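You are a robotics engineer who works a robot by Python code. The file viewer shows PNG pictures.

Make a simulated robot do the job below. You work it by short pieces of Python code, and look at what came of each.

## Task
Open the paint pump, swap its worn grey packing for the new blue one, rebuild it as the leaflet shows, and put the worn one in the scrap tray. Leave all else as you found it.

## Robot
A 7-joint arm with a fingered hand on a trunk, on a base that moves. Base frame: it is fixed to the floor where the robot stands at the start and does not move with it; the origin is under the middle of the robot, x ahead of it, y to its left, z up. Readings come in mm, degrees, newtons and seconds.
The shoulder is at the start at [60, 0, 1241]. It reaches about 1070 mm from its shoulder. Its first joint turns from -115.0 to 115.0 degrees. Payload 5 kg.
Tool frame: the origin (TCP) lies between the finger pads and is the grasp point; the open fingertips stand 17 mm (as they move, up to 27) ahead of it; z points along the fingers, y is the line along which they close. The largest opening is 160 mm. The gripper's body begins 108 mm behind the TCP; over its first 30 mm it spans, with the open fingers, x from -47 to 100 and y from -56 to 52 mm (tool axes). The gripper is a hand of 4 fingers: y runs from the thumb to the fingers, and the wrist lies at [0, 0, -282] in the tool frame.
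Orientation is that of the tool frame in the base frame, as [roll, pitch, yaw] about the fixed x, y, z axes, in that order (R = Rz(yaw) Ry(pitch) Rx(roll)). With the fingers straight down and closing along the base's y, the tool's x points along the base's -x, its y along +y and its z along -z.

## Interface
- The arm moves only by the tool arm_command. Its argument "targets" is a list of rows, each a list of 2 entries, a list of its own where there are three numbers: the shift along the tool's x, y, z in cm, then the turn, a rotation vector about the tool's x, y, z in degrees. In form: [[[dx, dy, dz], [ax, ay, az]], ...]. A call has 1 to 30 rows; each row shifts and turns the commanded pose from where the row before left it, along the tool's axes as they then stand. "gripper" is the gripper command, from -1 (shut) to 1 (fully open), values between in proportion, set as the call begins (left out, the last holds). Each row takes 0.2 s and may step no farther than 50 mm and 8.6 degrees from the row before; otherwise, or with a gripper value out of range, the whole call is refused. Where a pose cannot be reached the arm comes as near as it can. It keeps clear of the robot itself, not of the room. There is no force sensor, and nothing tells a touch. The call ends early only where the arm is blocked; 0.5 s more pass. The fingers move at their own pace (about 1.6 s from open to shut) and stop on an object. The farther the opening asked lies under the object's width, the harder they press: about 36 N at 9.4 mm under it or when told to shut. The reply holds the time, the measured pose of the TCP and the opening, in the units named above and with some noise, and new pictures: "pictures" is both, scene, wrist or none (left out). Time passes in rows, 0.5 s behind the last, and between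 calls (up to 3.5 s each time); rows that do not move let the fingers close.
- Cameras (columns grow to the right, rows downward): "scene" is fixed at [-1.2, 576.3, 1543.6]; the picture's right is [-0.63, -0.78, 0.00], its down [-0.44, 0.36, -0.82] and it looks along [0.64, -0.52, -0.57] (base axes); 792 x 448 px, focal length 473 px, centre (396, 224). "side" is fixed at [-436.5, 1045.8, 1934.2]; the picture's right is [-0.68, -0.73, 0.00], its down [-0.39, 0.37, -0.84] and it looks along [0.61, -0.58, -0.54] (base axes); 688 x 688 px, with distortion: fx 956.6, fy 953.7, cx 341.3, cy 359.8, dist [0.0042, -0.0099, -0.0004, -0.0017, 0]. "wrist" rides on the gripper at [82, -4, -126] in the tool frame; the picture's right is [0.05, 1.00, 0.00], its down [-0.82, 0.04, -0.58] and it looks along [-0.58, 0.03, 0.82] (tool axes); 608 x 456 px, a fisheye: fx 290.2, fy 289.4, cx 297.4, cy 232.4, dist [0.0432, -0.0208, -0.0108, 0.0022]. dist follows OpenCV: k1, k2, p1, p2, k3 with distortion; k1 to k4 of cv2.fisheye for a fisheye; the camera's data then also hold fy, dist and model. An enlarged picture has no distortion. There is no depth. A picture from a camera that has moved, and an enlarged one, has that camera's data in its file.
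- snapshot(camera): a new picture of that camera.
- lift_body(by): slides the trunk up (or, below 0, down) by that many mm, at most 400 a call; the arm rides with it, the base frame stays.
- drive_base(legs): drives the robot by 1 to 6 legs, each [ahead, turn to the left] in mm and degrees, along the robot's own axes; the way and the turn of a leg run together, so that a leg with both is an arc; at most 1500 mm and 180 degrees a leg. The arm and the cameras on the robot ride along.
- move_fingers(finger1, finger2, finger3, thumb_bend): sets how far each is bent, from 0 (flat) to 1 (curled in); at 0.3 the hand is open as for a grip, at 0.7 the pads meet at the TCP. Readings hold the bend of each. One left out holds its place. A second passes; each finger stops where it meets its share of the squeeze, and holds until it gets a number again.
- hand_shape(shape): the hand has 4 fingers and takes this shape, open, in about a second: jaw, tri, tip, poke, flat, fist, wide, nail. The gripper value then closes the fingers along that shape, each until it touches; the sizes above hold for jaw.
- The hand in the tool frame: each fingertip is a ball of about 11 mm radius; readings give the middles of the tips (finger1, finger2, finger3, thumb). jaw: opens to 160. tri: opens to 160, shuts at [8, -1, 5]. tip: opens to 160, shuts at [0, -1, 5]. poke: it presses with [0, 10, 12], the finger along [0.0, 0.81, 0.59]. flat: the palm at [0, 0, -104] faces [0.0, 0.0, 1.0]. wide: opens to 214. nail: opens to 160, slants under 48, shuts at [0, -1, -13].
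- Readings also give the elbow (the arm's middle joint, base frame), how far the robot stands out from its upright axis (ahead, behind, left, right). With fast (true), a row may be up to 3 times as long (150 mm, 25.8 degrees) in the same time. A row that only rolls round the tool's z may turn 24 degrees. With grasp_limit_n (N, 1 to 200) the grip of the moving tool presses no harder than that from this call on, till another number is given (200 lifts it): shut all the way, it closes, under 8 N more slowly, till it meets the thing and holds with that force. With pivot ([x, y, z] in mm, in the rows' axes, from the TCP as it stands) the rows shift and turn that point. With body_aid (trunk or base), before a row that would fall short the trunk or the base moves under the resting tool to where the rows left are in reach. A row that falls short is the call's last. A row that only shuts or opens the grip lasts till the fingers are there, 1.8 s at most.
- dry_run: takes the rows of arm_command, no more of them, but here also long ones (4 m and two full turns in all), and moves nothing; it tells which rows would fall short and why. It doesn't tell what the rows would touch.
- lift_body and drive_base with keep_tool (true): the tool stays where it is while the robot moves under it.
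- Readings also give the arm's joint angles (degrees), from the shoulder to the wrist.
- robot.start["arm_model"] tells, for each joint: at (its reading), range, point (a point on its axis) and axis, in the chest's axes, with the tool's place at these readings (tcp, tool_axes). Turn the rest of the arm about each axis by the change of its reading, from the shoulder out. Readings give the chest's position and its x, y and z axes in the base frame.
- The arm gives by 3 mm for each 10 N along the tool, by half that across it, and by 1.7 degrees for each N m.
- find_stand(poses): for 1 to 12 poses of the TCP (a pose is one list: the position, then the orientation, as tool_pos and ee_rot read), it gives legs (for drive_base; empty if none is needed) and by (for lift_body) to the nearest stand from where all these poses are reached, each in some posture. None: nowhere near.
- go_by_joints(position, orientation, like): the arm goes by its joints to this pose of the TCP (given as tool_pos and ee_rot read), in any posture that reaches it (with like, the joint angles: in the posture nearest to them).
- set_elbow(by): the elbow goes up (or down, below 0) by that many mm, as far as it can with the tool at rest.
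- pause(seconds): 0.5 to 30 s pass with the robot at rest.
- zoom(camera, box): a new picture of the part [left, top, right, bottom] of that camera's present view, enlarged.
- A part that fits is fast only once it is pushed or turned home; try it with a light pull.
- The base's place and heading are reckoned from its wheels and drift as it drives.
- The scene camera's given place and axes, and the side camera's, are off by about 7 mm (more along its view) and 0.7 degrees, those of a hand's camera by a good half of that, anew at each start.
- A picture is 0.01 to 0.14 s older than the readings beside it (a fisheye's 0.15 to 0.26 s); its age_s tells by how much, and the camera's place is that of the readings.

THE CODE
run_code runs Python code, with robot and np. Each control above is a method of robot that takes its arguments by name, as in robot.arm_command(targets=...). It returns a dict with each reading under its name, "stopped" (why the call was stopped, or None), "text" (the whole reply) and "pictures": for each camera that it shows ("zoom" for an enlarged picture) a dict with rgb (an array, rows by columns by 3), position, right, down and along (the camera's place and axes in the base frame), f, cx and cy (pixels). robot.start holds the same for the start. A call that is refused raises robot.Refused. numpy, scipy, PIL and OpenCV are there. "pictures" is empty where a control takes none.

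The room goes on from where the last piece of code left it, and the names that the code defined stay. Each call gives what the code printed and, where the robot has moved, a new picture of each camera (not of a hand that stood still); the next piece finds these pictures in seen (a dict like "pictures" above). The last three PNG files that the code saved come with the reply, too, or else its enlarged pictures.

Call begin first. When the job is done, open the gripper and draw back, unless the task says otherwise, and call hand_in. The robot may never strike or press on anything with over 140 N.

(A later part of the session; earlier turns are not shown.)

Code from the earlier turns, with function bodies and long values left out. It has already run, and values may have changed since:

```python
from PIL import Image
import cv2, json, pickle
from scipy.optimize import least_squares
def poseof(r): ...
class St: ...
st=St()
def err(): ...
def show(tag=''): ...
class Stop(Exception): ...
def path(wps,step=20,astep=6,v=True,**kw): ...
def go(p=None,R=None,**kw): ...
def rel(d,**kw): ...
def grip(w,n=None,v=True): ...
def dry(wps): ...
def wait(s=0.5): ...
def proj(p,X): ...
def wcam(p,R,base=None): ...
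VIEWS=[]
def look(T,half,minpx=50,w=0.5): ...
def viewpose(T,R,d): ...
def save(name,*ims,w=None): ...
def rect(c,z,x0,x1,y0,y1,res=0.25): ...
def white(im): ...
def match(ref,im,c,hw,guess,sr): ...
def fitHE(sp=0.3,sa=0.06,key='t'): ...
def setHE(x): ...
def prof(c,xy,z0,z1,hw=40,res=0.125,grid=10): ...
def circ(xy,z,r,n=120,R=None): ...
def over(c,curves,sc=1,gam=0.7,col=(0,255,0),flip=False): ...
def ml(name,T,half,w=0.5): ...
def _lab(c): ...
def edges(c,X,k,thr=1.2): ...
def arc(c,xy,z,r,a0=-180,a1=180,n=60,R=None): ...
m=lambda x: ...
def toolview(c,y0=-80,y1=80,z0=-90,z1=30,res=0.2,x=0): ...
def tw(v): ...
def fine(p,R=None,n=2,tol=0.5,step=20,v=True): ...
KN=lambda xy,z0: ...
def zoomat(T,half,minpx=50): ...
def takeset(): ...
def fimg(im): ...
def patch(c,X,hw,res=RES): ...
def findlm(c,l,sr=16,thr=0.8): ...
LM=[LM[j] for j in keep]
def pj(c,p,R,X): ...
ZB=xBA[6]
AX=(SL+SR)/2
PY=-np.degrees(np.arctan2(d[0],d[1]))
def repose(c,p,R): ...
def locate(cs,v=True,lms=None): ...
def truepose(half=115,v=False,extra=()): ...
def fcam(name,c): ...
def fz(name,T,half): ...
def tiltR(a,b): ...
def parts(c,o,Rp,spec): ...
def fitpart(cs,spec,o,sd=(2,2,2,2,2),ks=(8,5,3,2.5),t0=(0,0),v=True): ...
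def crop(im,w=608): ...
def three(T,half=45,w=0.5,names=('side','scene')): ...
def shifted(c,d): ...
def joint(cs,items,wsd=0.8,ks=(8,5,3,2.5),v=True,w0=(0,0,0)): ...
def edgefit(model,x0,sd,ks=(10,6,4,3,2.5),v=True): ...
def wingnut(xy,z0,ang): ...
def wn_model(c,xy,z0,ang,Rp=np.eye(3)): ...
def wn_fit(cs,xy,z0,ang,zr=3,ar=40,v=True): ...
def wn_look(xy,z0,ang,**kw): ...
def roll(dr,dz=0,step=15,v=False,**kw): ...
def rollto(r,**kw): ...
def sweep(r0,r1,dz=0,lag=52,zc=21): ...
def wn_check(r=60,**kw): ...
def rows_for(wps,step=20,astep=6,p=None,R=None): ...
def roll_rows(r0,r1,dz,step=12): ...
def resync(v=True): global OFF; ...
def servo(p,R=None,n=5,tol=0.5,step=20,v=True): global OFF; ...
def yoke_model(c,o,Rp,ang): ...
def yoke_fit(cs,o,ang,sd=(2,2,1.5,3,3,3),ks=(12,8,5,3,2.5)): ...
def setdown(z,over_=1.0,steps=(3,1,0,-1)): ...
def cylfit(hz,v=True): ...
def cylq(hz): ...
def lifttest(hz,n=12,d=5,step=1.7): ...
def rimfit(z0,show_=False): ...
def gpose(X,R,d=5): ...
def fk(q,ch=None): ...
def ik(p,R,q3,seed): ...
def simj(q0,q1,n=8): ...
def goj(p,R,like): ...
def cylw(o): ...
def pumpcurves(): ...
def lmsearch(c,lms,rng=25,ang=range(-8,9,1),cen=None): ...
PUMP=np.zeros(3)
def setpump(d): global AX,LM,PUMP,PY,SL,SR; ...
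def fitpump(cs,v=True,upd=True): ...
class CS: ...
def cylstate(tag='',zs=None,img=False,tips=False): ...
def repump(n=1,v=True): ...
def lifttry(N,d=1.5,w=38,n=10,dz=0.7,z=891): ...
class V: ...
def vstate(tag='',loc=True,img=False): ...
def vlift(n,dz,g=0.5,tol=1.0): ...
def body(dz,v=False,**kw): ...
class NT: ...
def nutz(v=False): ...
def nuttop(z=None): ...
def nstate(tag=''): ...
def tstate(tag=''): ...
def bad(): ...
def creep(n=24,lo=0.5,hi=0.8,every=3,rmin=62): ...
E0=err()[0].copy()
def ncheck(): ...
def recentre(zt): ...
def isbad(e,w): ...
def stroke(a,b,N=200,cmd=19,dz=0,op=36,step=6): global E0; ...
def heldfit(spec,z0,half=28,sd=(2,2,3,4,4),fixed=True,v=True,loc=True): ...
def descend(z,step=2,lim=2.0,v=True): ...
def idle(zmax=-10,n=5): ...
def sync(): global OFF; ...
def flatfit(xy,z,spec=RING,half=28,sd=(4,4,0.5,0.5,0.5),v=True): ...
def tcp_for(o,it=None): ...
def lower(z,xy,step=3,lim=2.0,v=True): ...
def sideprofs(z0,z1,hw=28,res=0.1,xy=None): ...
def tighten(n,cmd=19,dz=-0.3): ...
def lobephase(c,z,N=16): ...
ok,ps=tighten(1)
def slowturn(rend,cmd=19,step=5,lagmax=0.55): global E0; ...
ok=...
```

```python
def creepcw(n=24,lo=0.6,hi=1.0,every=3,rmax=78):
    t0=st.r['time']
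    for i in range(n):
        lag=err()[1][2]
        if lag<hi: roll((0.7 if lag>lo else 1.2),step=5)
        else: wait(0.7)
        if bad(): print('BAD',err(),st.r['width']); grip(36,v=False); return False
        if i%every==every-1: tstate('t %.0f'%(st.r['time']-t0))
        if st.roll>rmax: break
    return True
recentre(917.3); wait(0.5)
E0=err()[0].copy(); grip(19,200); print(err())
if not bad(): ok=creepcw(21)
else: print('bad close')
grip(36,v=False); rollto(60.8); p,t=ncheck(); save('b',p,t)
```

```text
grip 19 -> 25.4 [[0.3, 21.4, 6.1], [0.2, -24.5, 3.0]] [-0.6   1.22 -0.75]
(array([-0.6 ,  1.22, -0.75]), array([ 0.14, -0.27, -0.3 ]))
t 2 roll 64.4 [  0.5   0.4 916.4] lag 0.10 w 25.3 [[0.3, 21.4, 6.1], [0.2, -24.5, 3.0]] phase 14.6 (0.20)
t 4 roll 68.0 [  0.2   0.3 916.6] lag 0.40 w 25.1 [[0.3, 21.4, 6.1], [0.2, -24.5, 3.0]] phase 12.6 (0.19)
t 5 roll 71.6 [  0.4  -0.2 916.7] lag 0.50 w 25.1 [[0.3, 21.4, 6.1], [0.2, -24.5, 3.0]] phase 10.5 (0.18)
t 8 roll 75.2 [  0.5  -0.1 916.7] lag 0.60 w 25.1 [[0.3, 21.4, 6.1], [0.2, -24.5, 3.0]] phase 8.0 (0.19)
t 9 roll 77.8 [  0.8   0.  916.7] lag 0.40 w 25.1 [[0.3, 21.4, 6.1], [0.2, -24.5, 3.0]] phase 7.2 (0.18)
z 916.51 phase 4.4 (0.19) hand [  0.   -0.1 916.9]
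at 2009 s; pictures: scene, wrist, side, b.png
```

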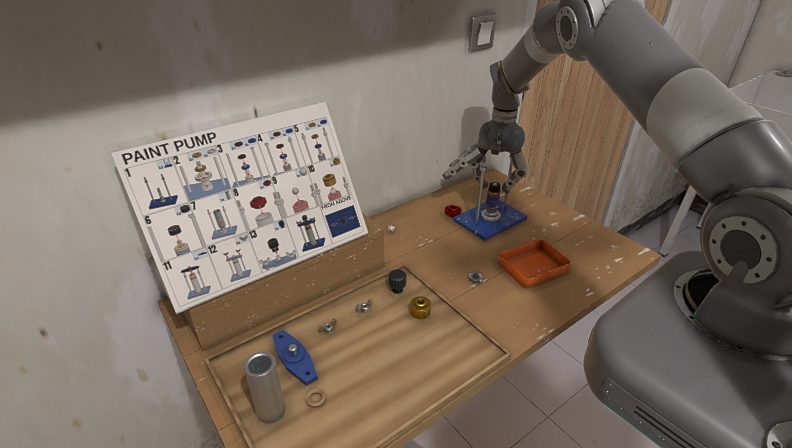

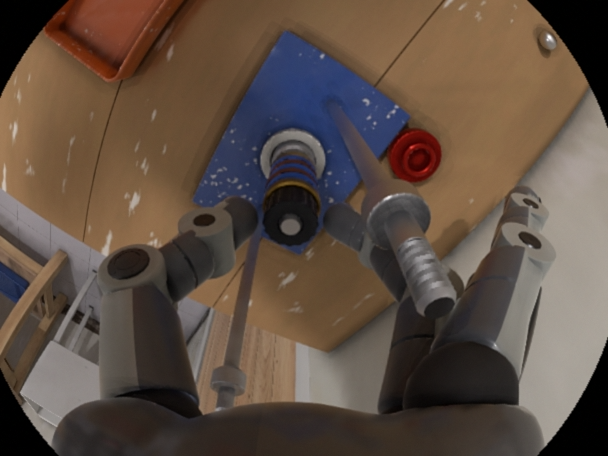

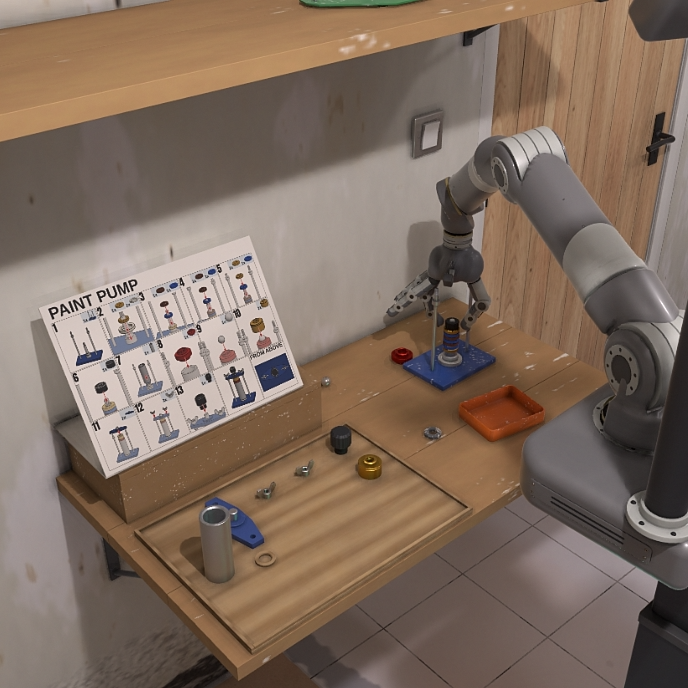

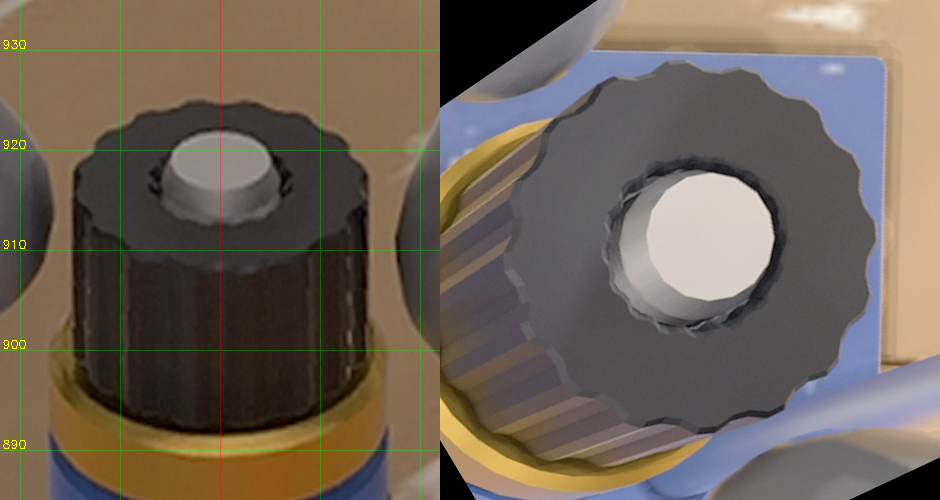

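```python
P0=PUMP.copy(); repump(3); print(PUMP-P0)
save('c',*sideprofs(885,930))
dth=PUMP[2]-P0[2]; setpump(P0)
```

```text
pump [ 11.31 -22.14   1.21] n 99 res 0.04 tool dz [-0.09 -0.15 -0.16]
[ 0.6   0.51 -0.08]
at 2011 s; pictures: scene, wrist, side, c.png
```

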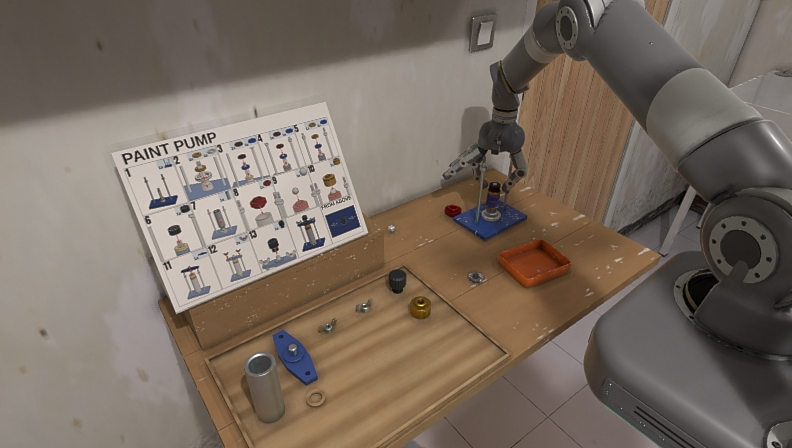

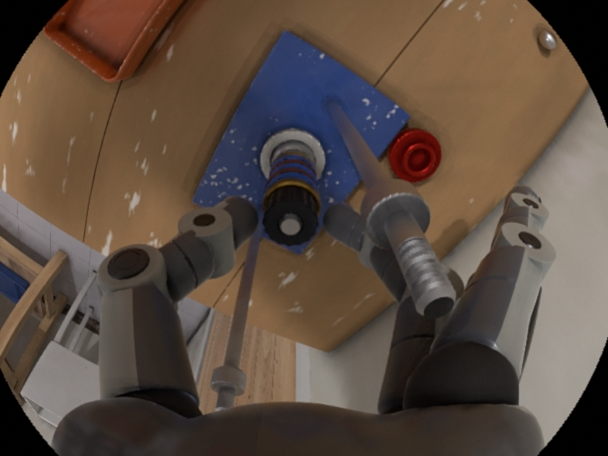

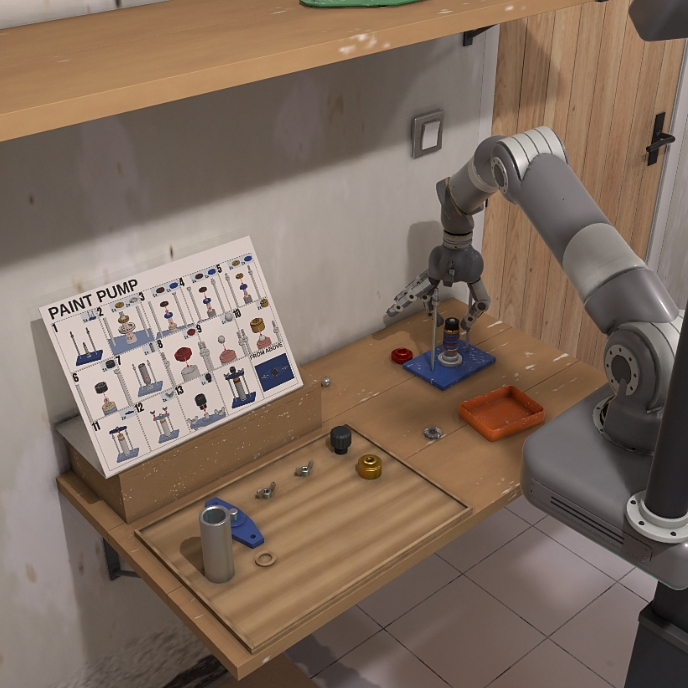

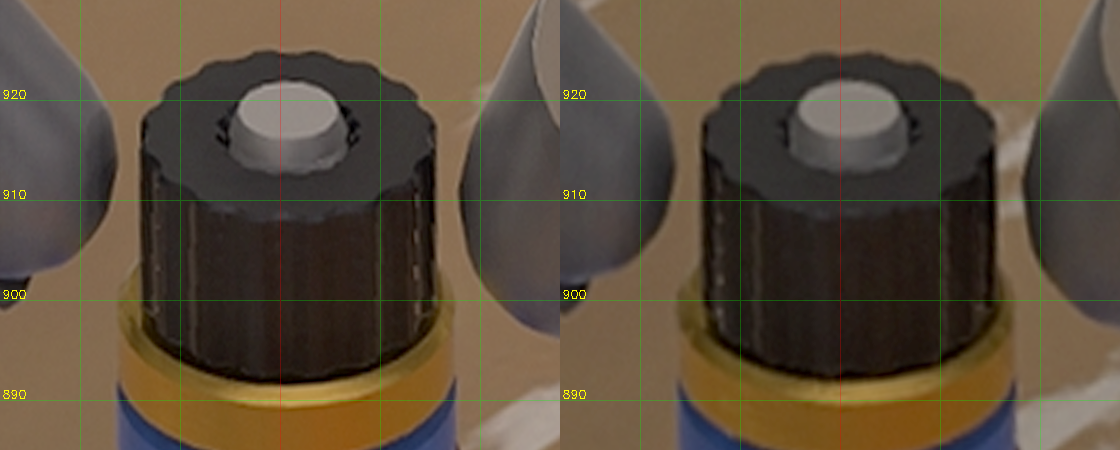

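```python
def creepcycle(cmd=19,n=24,**kw):
    global E0
    recentre(917.3); wait(0.5)
    E0=err()[0].copy(); grip(cmd,200); ok=False
    if not bad(): ok=creepcw(n,**kw)
    else: print('bad close')
    grip(36,v=False); rollto(60.8); p,t=ncheck(); return ok,p,t
ok,p,t=creepcycle(); save('b',p,t)
```

```text
grip 19 -> 26.4 [[-0.6, 21.8, 6.2], [-0.7, -23.4, 3.3]] [ 0.3  -0.08 -1.85]
t 2 roll 64.4 [  0.5  -0.2 916.5] lag 0.30 w 26.1 [[-0.6, 21.8, 6.2], [-0.7, -23.4, 3.3]] phase 5.5 (0.19)
t 4 roll 68.0 [  0.7  -0.5 916.5] lag 0.10 w 25.9 [[-0.2, 20.8, 6.5], [-0.7, -23.4, 3.3]] phase 5.2 (0.18)
t 7 roll 71.6 [  0.8  -0.4 916.8] lag 0.10 w 25.5 [[-0.2, 20.8, 6.5], [-0.7, -23.4, 3.3]] phase 5.0 (0.20)
t 9 roll 75.2 [  0.7  -0.7 917.1] lag 0.30 w 25.5 [[-0.2, 20.8, 6.5], [-0.7, -23.4, 3.3]] phase 3.2 (0.19)
t 10 roll 78.8 [  0.8  -0.6 917.3] lag 0.40 w 25.4 [[-0.2, 20.8, 6.5], [-0.7, -23.4, 3.3]] phase 2.0 (0.19)
z 916.50 phase 1.4 (0.19) hand [  0.8   0.4 916.7]
at 2027 s; pictures: scene, wrist, side, b.png
```

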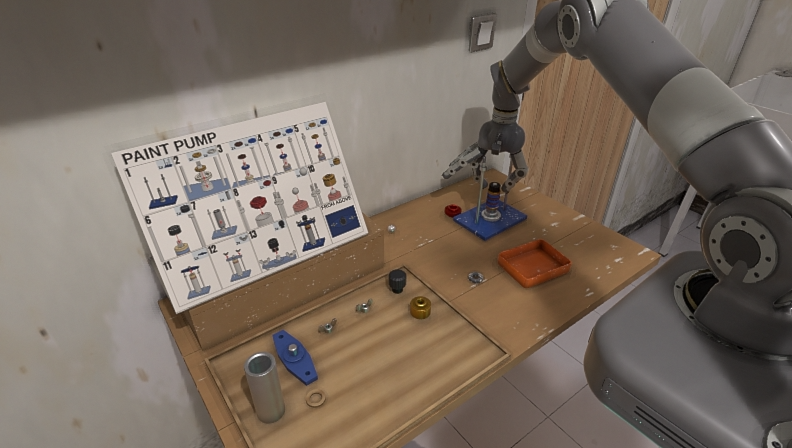

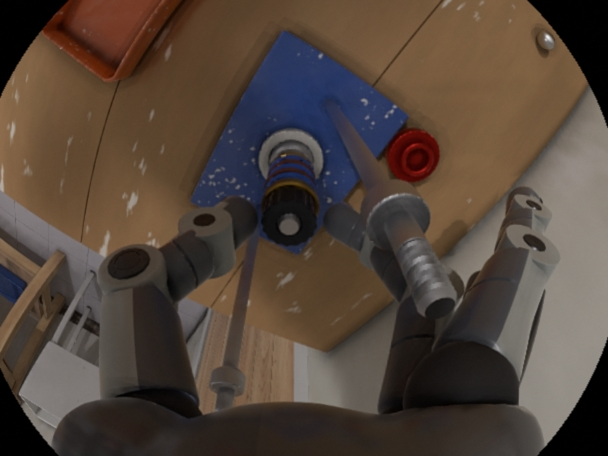

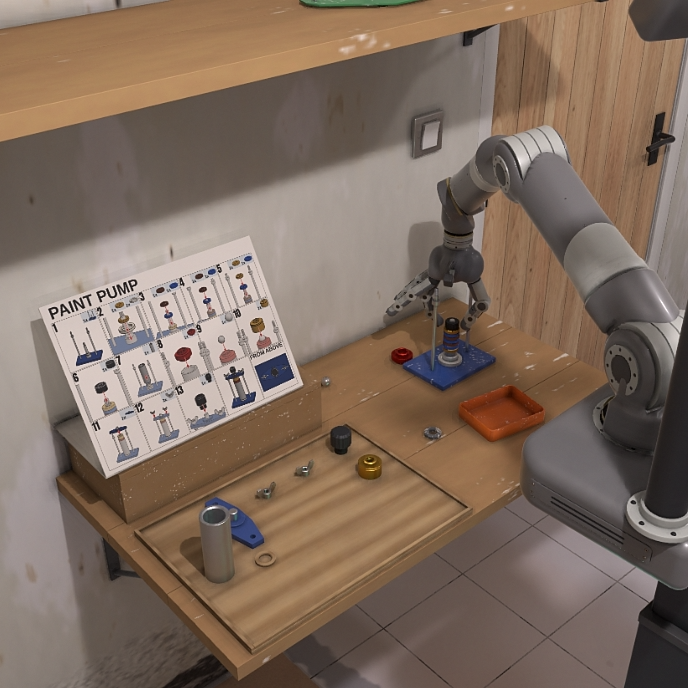

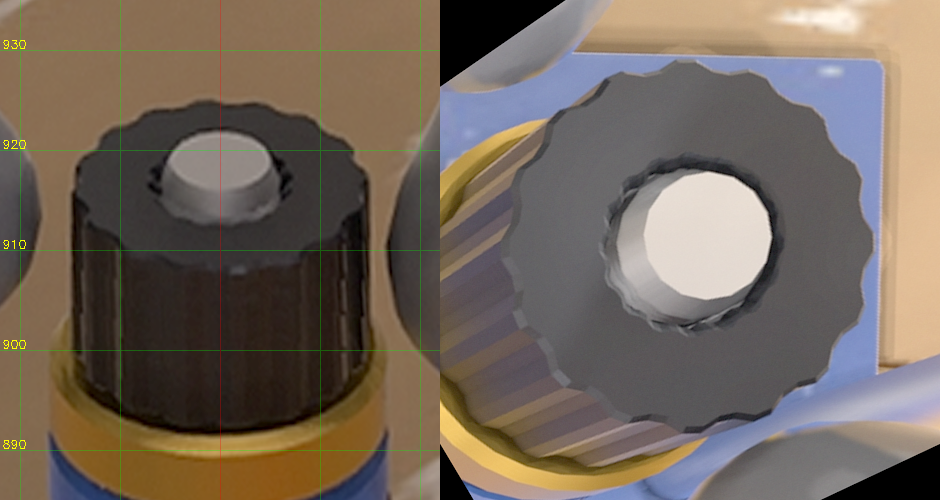

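```python
ok,p,t=creepcycle(cmd=17,n=24); save('b',p,t)
```

```text
grip 17 -> 26.2 [[0.2, 22.2, 5.7], [-0.3, -24.2, 3.3]] [-0.45  0.83 -0.85]
t 2 roll 64.4 [  0.    1.  916.9] lag -0.10 w 25.0 [[0.2, 22.2, 5.7], [-0.1, -24.0, 3.9]] phase 1.5 (0.19)
t 4 roll 68.0 [  0.1   1.1 916.9] lag -0.00 w 25.0 [[0.2, 22.2, 5.7], [-0.2, -23.6, 4.2]] phase 1.2 (0.19)
t 6 roll 71.6 [  0.1   1.5 916.9] lag 0.20 w 24.7 [[0.2, 22.2, 5.7], [-0.6, -24.3, 2.6]] phase 1.7 (0.19)
t 8 roll 75.2 [  0.1   0.5 917. ] lag 0.10 w 24.8 [[0.2, 20.9, 5.9], [-0.6, -24.3, 2.6]] phase 0.1 (0.18)
t 9 roll 78.8 [  0.2   0.3 916.9] lag 0.30 w 24.8 [[0.2, 20.9, 5.9], [-0.6, -24.3, 2.6]] phase 22.0 (0.19)
z 916.48 phase 21.6 (0.19) hand [  0.9   0.  917.3]
at 2042 s; pictures: scene, wrist, side, b.png
```

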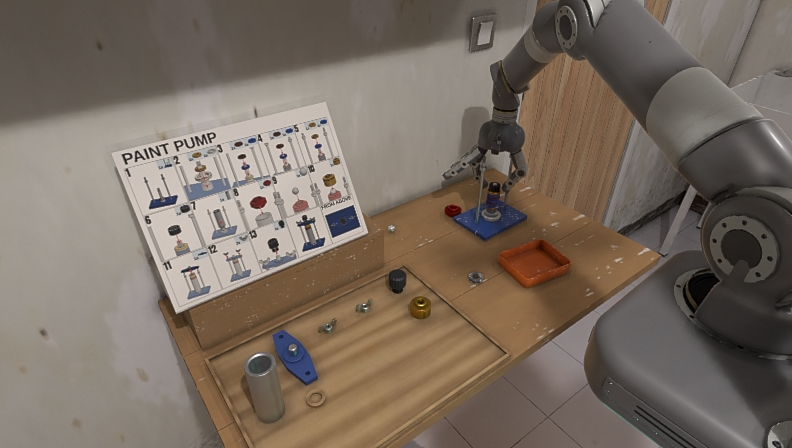

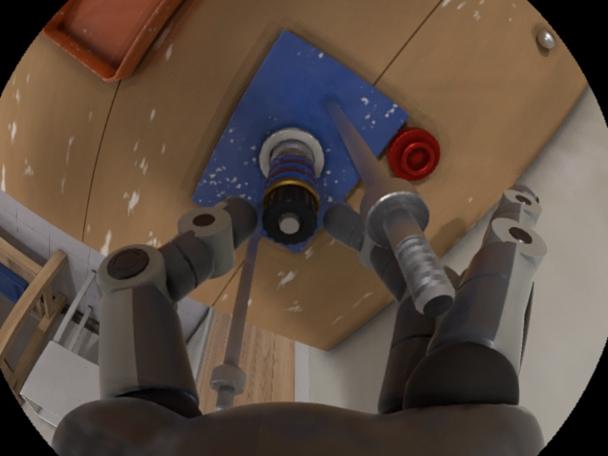

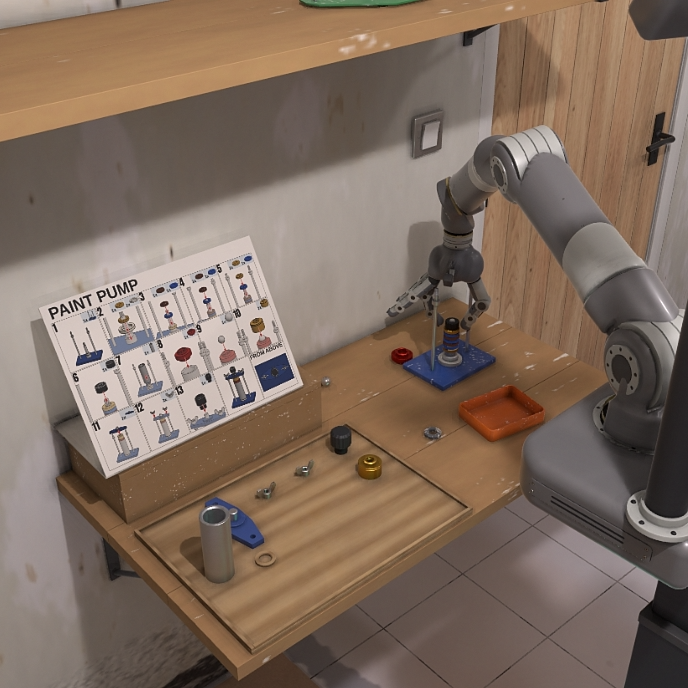

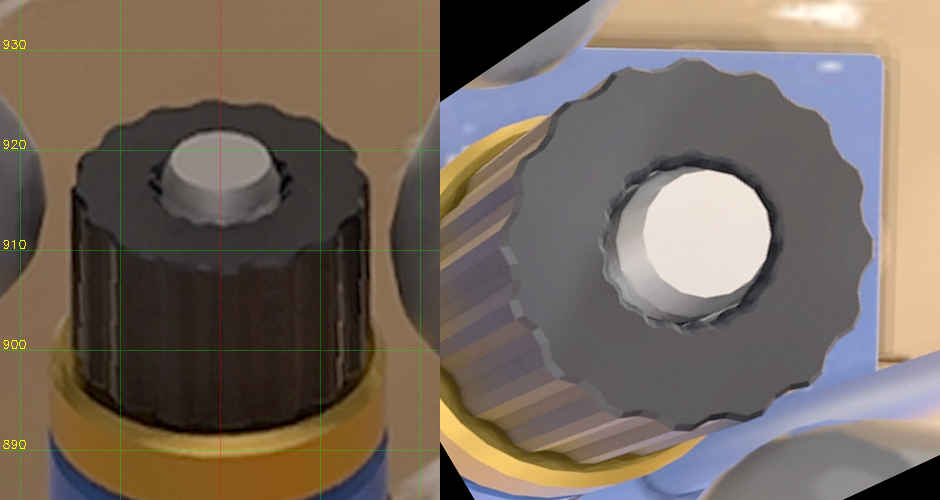

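```python
recentre(917.3); wait(0.5)
E0=err()[0].copy(); grip(18,200)
if not bad():
    roll(12,step=3)
    for i in range(22):
        roll(1.2,step=5); e,a=err(); print('%.1f:%.2f'%(st.roll,a[2]),end=' ')
        if bad(): print('BAD'); break
        if a[2]>1.15: wait(1.0); print('(%.2f)'%err()[1][2]); break
grip(36,v=False); rollto(60.8); print(); p,t=ncheck(); save('b',p,t)
P0=PUMP.copy(); repump(2); setpump(P0)
```

```text
grip 18 -> 26.5 [[-0.4, 21.2, 4.8], [0.3, -25.2, 3.0]] [1.43 0.2  1.05]
74.0:0.40 BAD

z 916.47 phase 20.4 (0.16) hand [ -0.2  -0.9 917.8]
pump [ 10.37 -23.01   1.26] n 66 res 0.05 tool dz [1.55 1.55]
at 2050 s; pictures: scene, wrist, side, b.png
```

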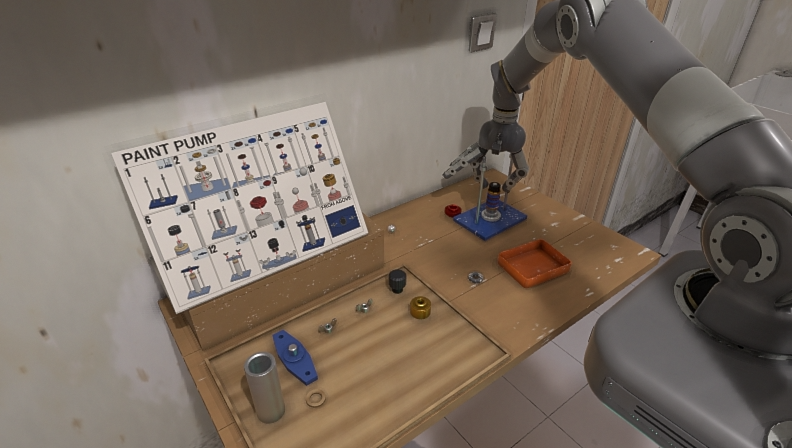

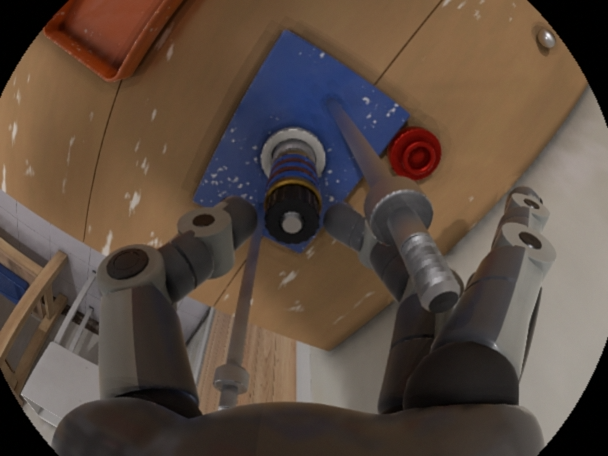

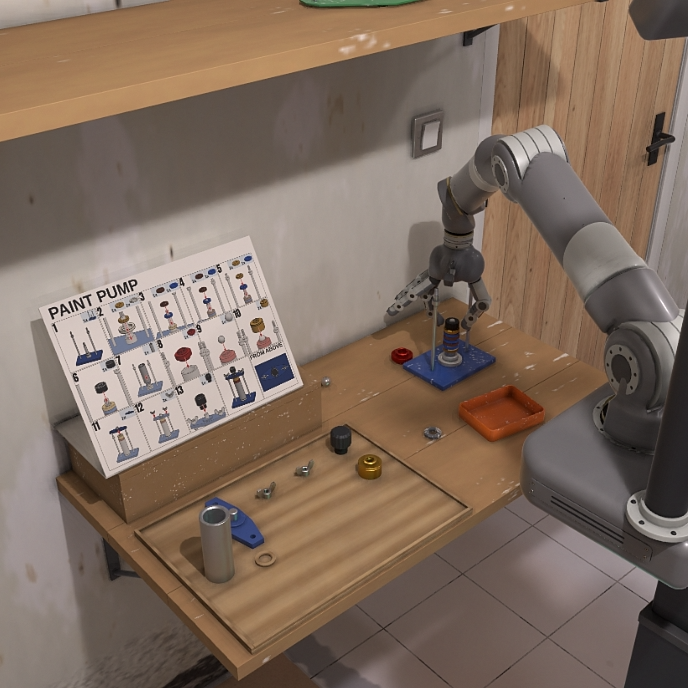

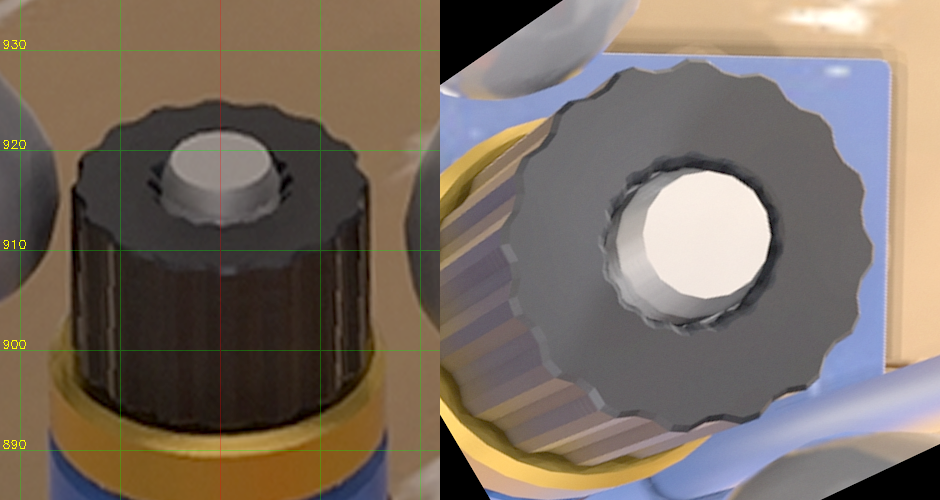

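```python
print(len(VIEWS))
idx=[i for i,c in enumerate(VIEWS) if c['f']>1400 and abs(c['tp'][0]-680)<40 and abs(c['tp'][1]+305)<45 and 905<c['tp'][2]<975]
print(len(idx),idx[:80])
th=[]
for i in idx[:36]:
    im=cv2.resize(VIEWS[i]['rgb'],(200,200)); im=(255*(im/255.)**0.6).astype(np.uint8); cv2.putText(im,str(i),(3,14),0,0.5,(255,255,0),1); th.append(im)
while len(th)%9: th.append(th[0]*0)
Image.fromarray(np.vstack([np.hstack(th[i:i+9]) for i in range(0,len(th),9)])).save('a.png')
```

```text
835
116 [430, 433, 436, 438, 440, 442, 444, 452, 454, 459, 468, 470, 472, 474, 476, 497, 499, 501, 503, 505, 507, 509, 520, 522, 524, 531, 533, 535, 537, 539, 541, 543, 545, 547, 549, 551, 553, 555, 557, 559, 561, 563, 565, 567, 569, 571, 573, 575, 577, 579, 581, 583, 585, 587, 589, 591, 593, 595, 597, 599, 601, 603, 620, 681, 686, 703, 708, 721, 727, 736, 739, 741, 743, 745, 747, 749, 751, 753, 755, 757]
at 2050 s; pictures: a.png
```

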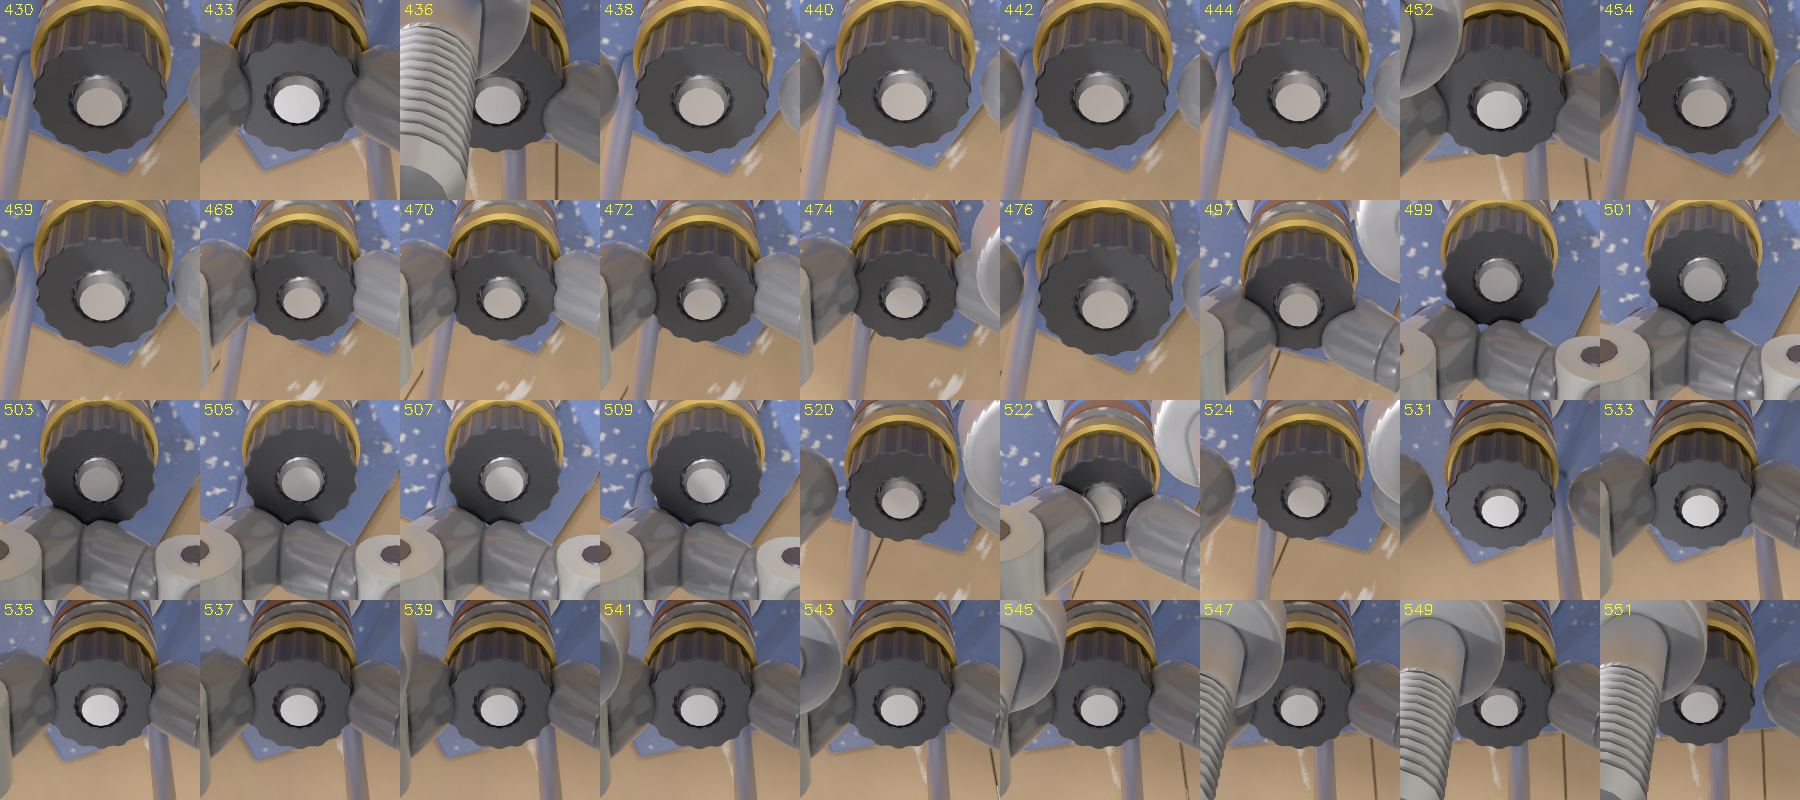

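```python
P0=PUMP.copy()
def oldphase(iw,iz):
    global AX
    setpump(P0); cw=VIEWS[iw]; cz=VIEWS[iz]
    b=lmsearch(cw,LM,rng=36,ang=range(-6,7))[0]
    setpump(PUMP+[b[2],b[3],b[1]]); fitpump([cw],v=False); fitpump([cw],v=False)
    A=AX.copy()
    x=edgefit(lambda x:[(cz,X) for X in parts(cz,np.r_[x[:2],916.3],np.eye(3),[('b',0,14.5,60),('c',0,7.2)])],A,[2,2],ks=(16,10,6,4),v=False)
    AX=x[:2].copy(); ph=lobephase(cz,916.3); AX=A
    print(iw,iz,'match %.1f'%b[0],'PUMP',np.round(PUMP,1),'PY %.1f'%PY,'c-AX',np.round(x-A,1),'phase %.1f (%.2f) rel %.1f'%(*ph,(ph[0]-PY)%22.5))
    setpump(P0)
for i in range(405,432): c=VIEWS[i]; print(i,np.round(c['tp']),int(c['f']),end=' | ')
print()
for iz in (430,438,440,444,454,459,476,520,531,idx[-1]):
    try: oldphase(iz-1,iz)
    except Exception as e: print(iz,e); setpump(P0)
print(PUMP,AX)
```

```text
405 [ 685. -326.  948.] 843 | 406 [ 686. -326. 1030.] 749 | 407 [ 684. -325. 1029.] 850 | 408 [ 686. -326. 1030.] 749 | 409 [ 684. -325. 1029.] 963 | 410 [ 686. -325. 1044.] 772 | 411 [ 685. -326. 1043.] 983 | 412 [ 686. -325. 1044.] 772 | 413 [ 685. -326. 1043.] 982 | 414 [ 591. -164. 1055.] 977 | 415 [ 590. -164.  924.] 982 | 416 [520. 426. 944.] 983 | 417 [520. 426. 930.] 1365 | 418 [520. 426. 923.] 983 | 419 [520. 426. 923.] 983 | 420 [520. 425. 972.] 912 | 421 [ 565. -326.  976.] 543 | 422 [ 565. -326.  976.] 898 | 423 [ 686. -326.  980.] 643 | 424 [ 686. -326.  917.] 488 | 425 [ 686. -327.  918.] 486 | 426 [ 685. -326.  917.] 487 | 427 [ 685. -326.  917.] 493 | 428 [ 685. -326.  918.] 493 | 429 [ 686. -326.  917.] 492 | 430 [ 686. -326.  917.] 2116 | 431 [ 686. -326.  918.] 496 | 
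429 430 match 19.6 PUMP [ 12.8 -29.2   1.8] PY -0.8 c-AX [ 0.1 -0.7] phase 16.4 (0.19) rel 17.3
437 438 match 19.6 PUMP [ 13.  -29.8   1.8] PY -0.8 c-AX [ 1.1 -0. ] phase 12.9 (0.17) rel 13.6
439 440 match 19.0 PUMP [ 13.3 -28.8   1.7] PY -0.9 c-AX [ 1.  -1.3] phase 13.3 (0.18) rel 14.2
443 444 match 19.4 PUMP [ 11.8 -29.    1.8] PY -0.8 c-AX [ 1.1 -0.9] phase 16.9 (0.19) rel 17.7
453 454 match 19.6 PUMP [ 13.9 -30.1   1.8] PY -0.8 c-AX [0.5 0.1] phase 13.9 (0.17) rel 14.8
458 459 match 19.4 PUMP [ 12.9 -28.7   1.7] PY -0.9 c-AX [ 1.2 -1. ] phase 15.2 (0.19) rel 16.1
475 476 match 18.9 PUMP [ 13.9 -29.2   1.7] PY -0.9 c-AX [ 0.3 -1.1] phase 13.5 (0.19) rel 14.4
519 520 match 13.9 PUMP [ 10.1 -23.3   1.3] PY -1.3 c-AX [ 1.  -0.9] phase 13.1 (0.19) rel 14.4
530 531 match 10.0 PUMP [ 10.2 -23.4   1.3] PY -1.3 c-AX [1.2 0.4] phase 20.3 (0.18) rel 21.6
831 832 match 20.9 PUMP [ 10.4 -22.9   1.2] PY -1.4 c-AX [0.9 0.2] phase 19.7 (0.13) rel 21.0
[ 10.71 -22.65   1.29] [ 682.95 -318.98]
at 2050 s; pictures: none, as the robot has not moved
```

```python
def lobefit(c,z,A,half=62,N=16):
    A=np.array(A,float)
    for it in range(5):
        az=np.arctan2(*(c['position'][:2]-A)[::-1])+np.pi
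        ph=np.radians(np.arange(-half,half,0.5)); th=az+ph; wd=2.5 if it<2 else 0.9; r0=14.6 if it==0 else r0; rs=np.arange(r0-wd,r0+wd,0.04)
        X=np.stack([A[0]+rs[None]*np.cos(th)[:,None],A[1]+rs[None]*np.sin(th)[:,None],np.full((len(th),len(rs)),z)],-1)
        uv=proj(c,X.reshape(-1,3)).reshape(len(th),len(rs),2).astype(np.float32)
        im=cv2.remap(np.ascontiguousarray(c['rgb']),uv[...,0],uv[...,1],cv2.INTER_LINEAR).astype(float)
        g=np.abs(np.diff(cv2.GaussianBlur(im,(0,0),1.5),axis=1)).sum(2); r=rs[g.argmax(1)]
        M=np.c_[np.cos(th),np.sin(th),np.cos(N*th),np.sin(N*th)]
        s=least_squares(lambda x:(M@x-(r-14.6))/0.1,np.zeros(4),loss='cauchy').x
        A=A+s[:2]; r0=14.6
    return A,np.degrees(np.arctan2(s[3],s[2]))/N%(360/N),np.hypot(*s[2:])
def oldphase(iw,iz):
    setpump(P0); cw=VIEWS[iw]; cz=VIEWS[iz]
    b=lmsearch(cw,LM,rng=36,ang=range(-6,7))[0]
    setpump(PUMP+[b[2],b[3],b[1]]); fitpump([cw],v=False); fitpump([cw],v=False)
    A,ph,am=lobefit(cz,916.3,AX)
    print(iz,'PY %.1f'%PY,'c-AX',np.round(A-AX,1),'phase %.1f (%.2f) rel %.1f'%(ph,am,(ph-PY)%22.5))
    setpump(P0)
for iz in (430,438,440,442,444,454,459,476,520,531,*idx[-8:]):
    try: oldphase(iz-1,iz)
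    except Exception as e: print(iz,e); setpump(P0)
```

```text
430 PY -0.8 c-AX [ 1.  -0.4] phase 13.4 (0.39) rel 14.3
438 PY -0.8 c-AX [0.8 0.3] phase 14.0 (0.39) rel 14.8
440 PY -0.9 c-AX [ 0.7 -0.9] phase 14.1 (0.40) rel 15.0
442 PY -0.8 c-AX [ 1.4 -0.5] phase 14.1 (0.39) rel 14.9
444 PY -0.8 c-AX [ 2.  -0.6] phase 14.1 (0.38) rel 14.9
454 PY -0.8 c-AX [0.1 0.5] phase 15.1 (0.39) rel 15.9
459 PY -0.9 c-AX [ 1.  -0.9] phase 15.9 (0.39) rel 16.8
476 PY -0.9 c-AX [ 0.  -0.7] phase 13.8 (0.39) rel 14.7
520 PY -1.3 c-AX [ 0.8 -0.4] phase 13.3 (0.40) rel 14.6
531 PY -1.3 c-AX [1.4 0.8] phase 20.2 (0.39) rel 21.4
818 PY -1.5 c-AX [0.1 0.6] phase 1.0 (0.39) rel 2.5
820 PY -1.4 c-AX [ 0.5 -0. ] phase 0.9 (0.40) rel 2.3
822 PY -1.4 c-AX [ 0.6 -0.2] phase 0.5 (0.40) rel 1.8
824 PY -1.4 c-AX [0.9 0.1] phase 0.1 (0.40) rel 1.4
826 PY -1.6 c-AX [ 0.4 -0.1] phase 22.1 (0.38) rel 1.1
828 PY -1.3 c-AX [-0.4 -0.6] phase 21.1 (0.40) rel 22.4
830 PY -1.5 c-AX [-0.4  0.1] phase 20.8 (0.38) rel 22.3
832 PY -1.4 c-AX [0.6 0.5] phase 19.7 (0.39) rel 21.1
at 2050 s; pictures: none, as the robot has not moved
```

```python
def relphase():
    c0=look((*AX,ZB),115); c=look((*AX,NT.z),22,minpx=38,w=0); locate([c0,c],v=False); NT.hand=c['tp']
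    P=PUMP.copy(); raw=wcam(c0['rp'],c0['rR'],dict(c0)) if False else c0
    A,ph,am=lobefit(c,NT.z,AX); return (ph-PY)%22.5
def press(a=60.8,n=20,cmd=18,dr=1.2,lagmax=1.15):
    global E0
    rollto(a); wait(0.5); grip(cmd,200,v=False); q0=truepose()[0]; E0=err()[0].copy(); out=[]
    if st.r['width']<22.5 or q0[2]>919.6: print('bad close',st.r['width'],q0)
    else:
        for i in range(n):
            roll(dr,step=5); e,an=err(); out.append(round(an[2],1))
            if st.r['width']<22.5 or np.linalg.norm(e-E0)>3.0:
                q=truepose()[0]
                if st.r['width']<22.5 or np.linalg.norm(q-q0)>2.5: print('BAD',q-q0,st.r['width']); break
                E0=err()[0].copy()
            if an[2]>lagmax: wait(1.0); break
    w=st.r['width']; grip(36,v=False); rollto(60.8); z,p=nutz(); r=relphase()
    print('lag',[float(x) for x in out],'w',w,'z %.2f rel %.1f'%(z,r),np.round(NT.hand-[*AX,0],1)); recentre(917.0); return r
print(relphase())
for k in range(3): r=press()
```

```text
20.993857745537113
lag [0.7, 0.5, 0.4, 0.5, 0.6, 0.4, 0.7, 0.6, 0.5, 0.2, 0.3, 0.4, 0.6, 0.5, 0.7, 0.7, 0.6, 0.3, 0.4, 0.8] w 26.8 z 916.46 rel 14.7 [ -0.5  -0.2 917.5]
lag [0.5, 0.5, 0.6, 0.6, 0.7, 0.7, 0.9, 0.7, 0.6, 1.1, 0.9, 1.0, 1.2] w 26.1 z 916.43 rel 3.3 [ -0.7  -0.9 917.5]
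lag [-0.1, 0.4, 0.3, 0.5, 0.6, 0.8, 0.4, 0.7, 0.5, 0.7, 1.0, 0.7, 1.0, 0.7, 0.9, 0.7, 0.9, 0.8, 1.1, 1.2] w 24.7 z 916.39 rel 16.7 [  0.2   0.  917.8]
at 2098 s; pictures: scene, wrist, side, 3615_zoom.png, 3617_zoom.png, 3618_zoom.png
```

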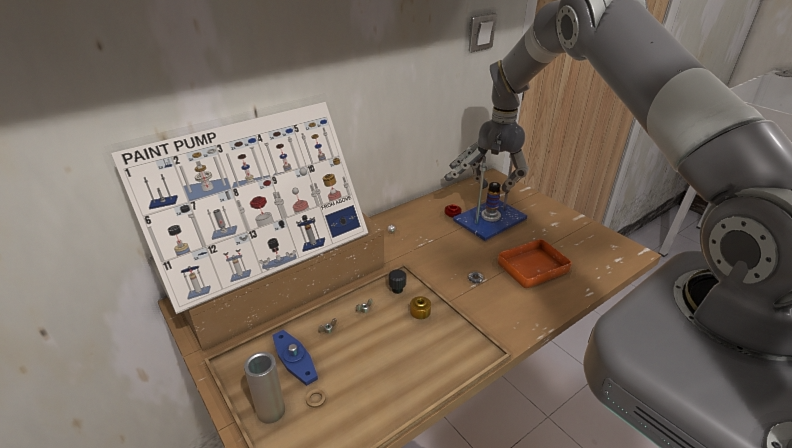

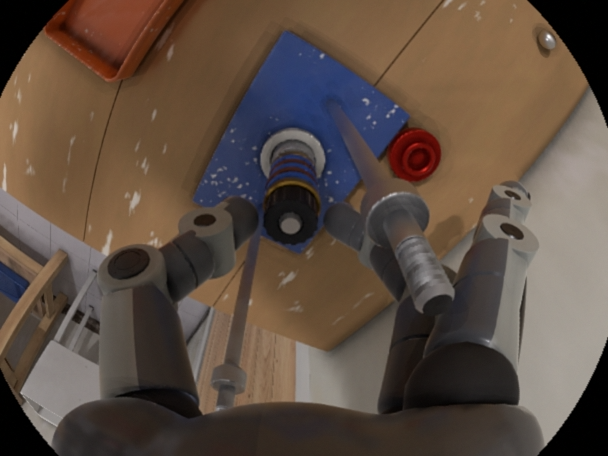

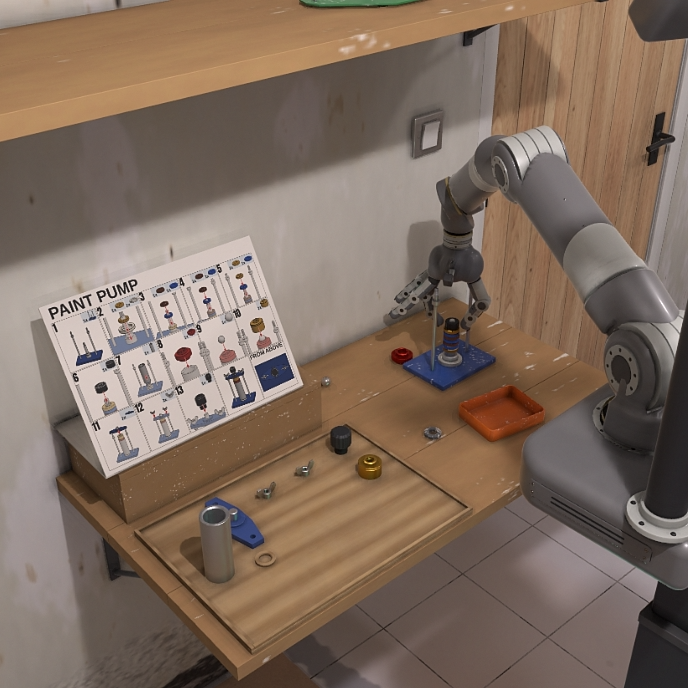

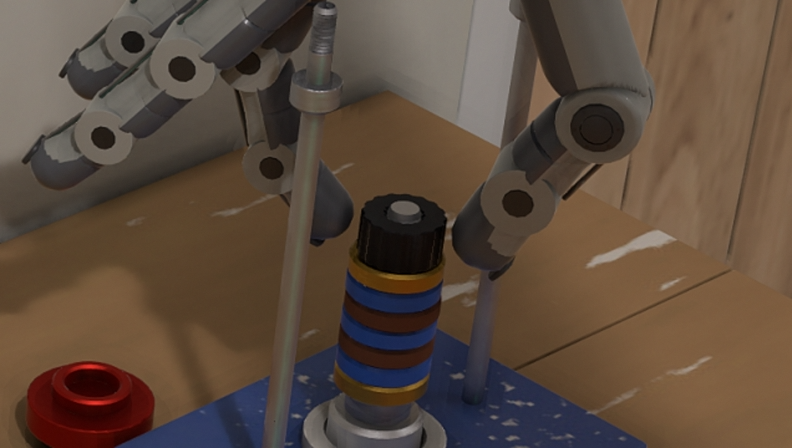

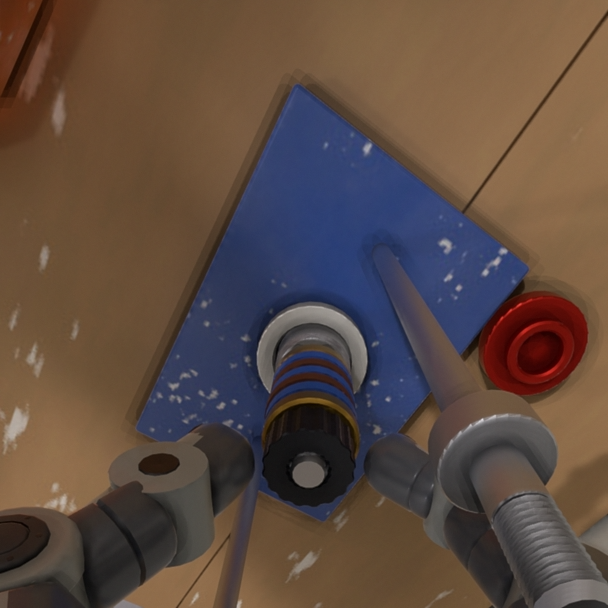

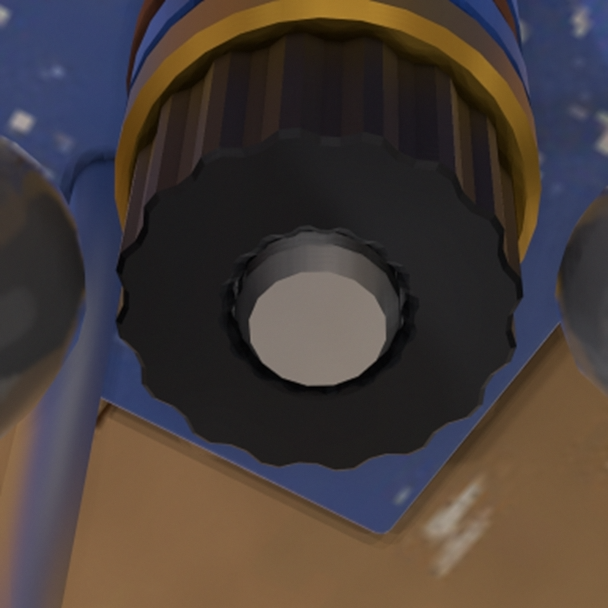

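```python
for k in range(2): r=press(lagmax=1.35,dr=1.0,n=22)
P0=PUMP.copy(); repump(2); setpump(P0)
```

```text
lag [-0.0, 0.1, 0.1, 0.3, 0.5, 0.1, 0.5, 0.4, 0.3, 0.6, 0.6, 0.3, 0.7, 0.6, 0.5, 0.7, 0.5, 0.3, 0.5, 0.5, 0.8, 0.7] w 24.7 z 916.39 rel 13.9 [  0.4   0.6 917.2]
lag [0.2, -0.0, 0.1, -0.0, 0.2, -0.0, 0.4, 0.4, 0.2, 0.5, 0.2, 0.4, 0.3, 0.5, 0.5, 0.5, 0.5, 0.6, 0.4, 0.5, 0.6, 0.7] w 24.8 z 916.38 rel 11.9 [ -0.3  -0.5 917.3]
pump [ 10.89 -23.06   1.06] n 66 res 0.04 tool dz [0.58 0.46]
at 2133 s; pictures: scene, wrist, side, 3689_zoom.png, 3691_zoom.png, 3693_zoom.png
```

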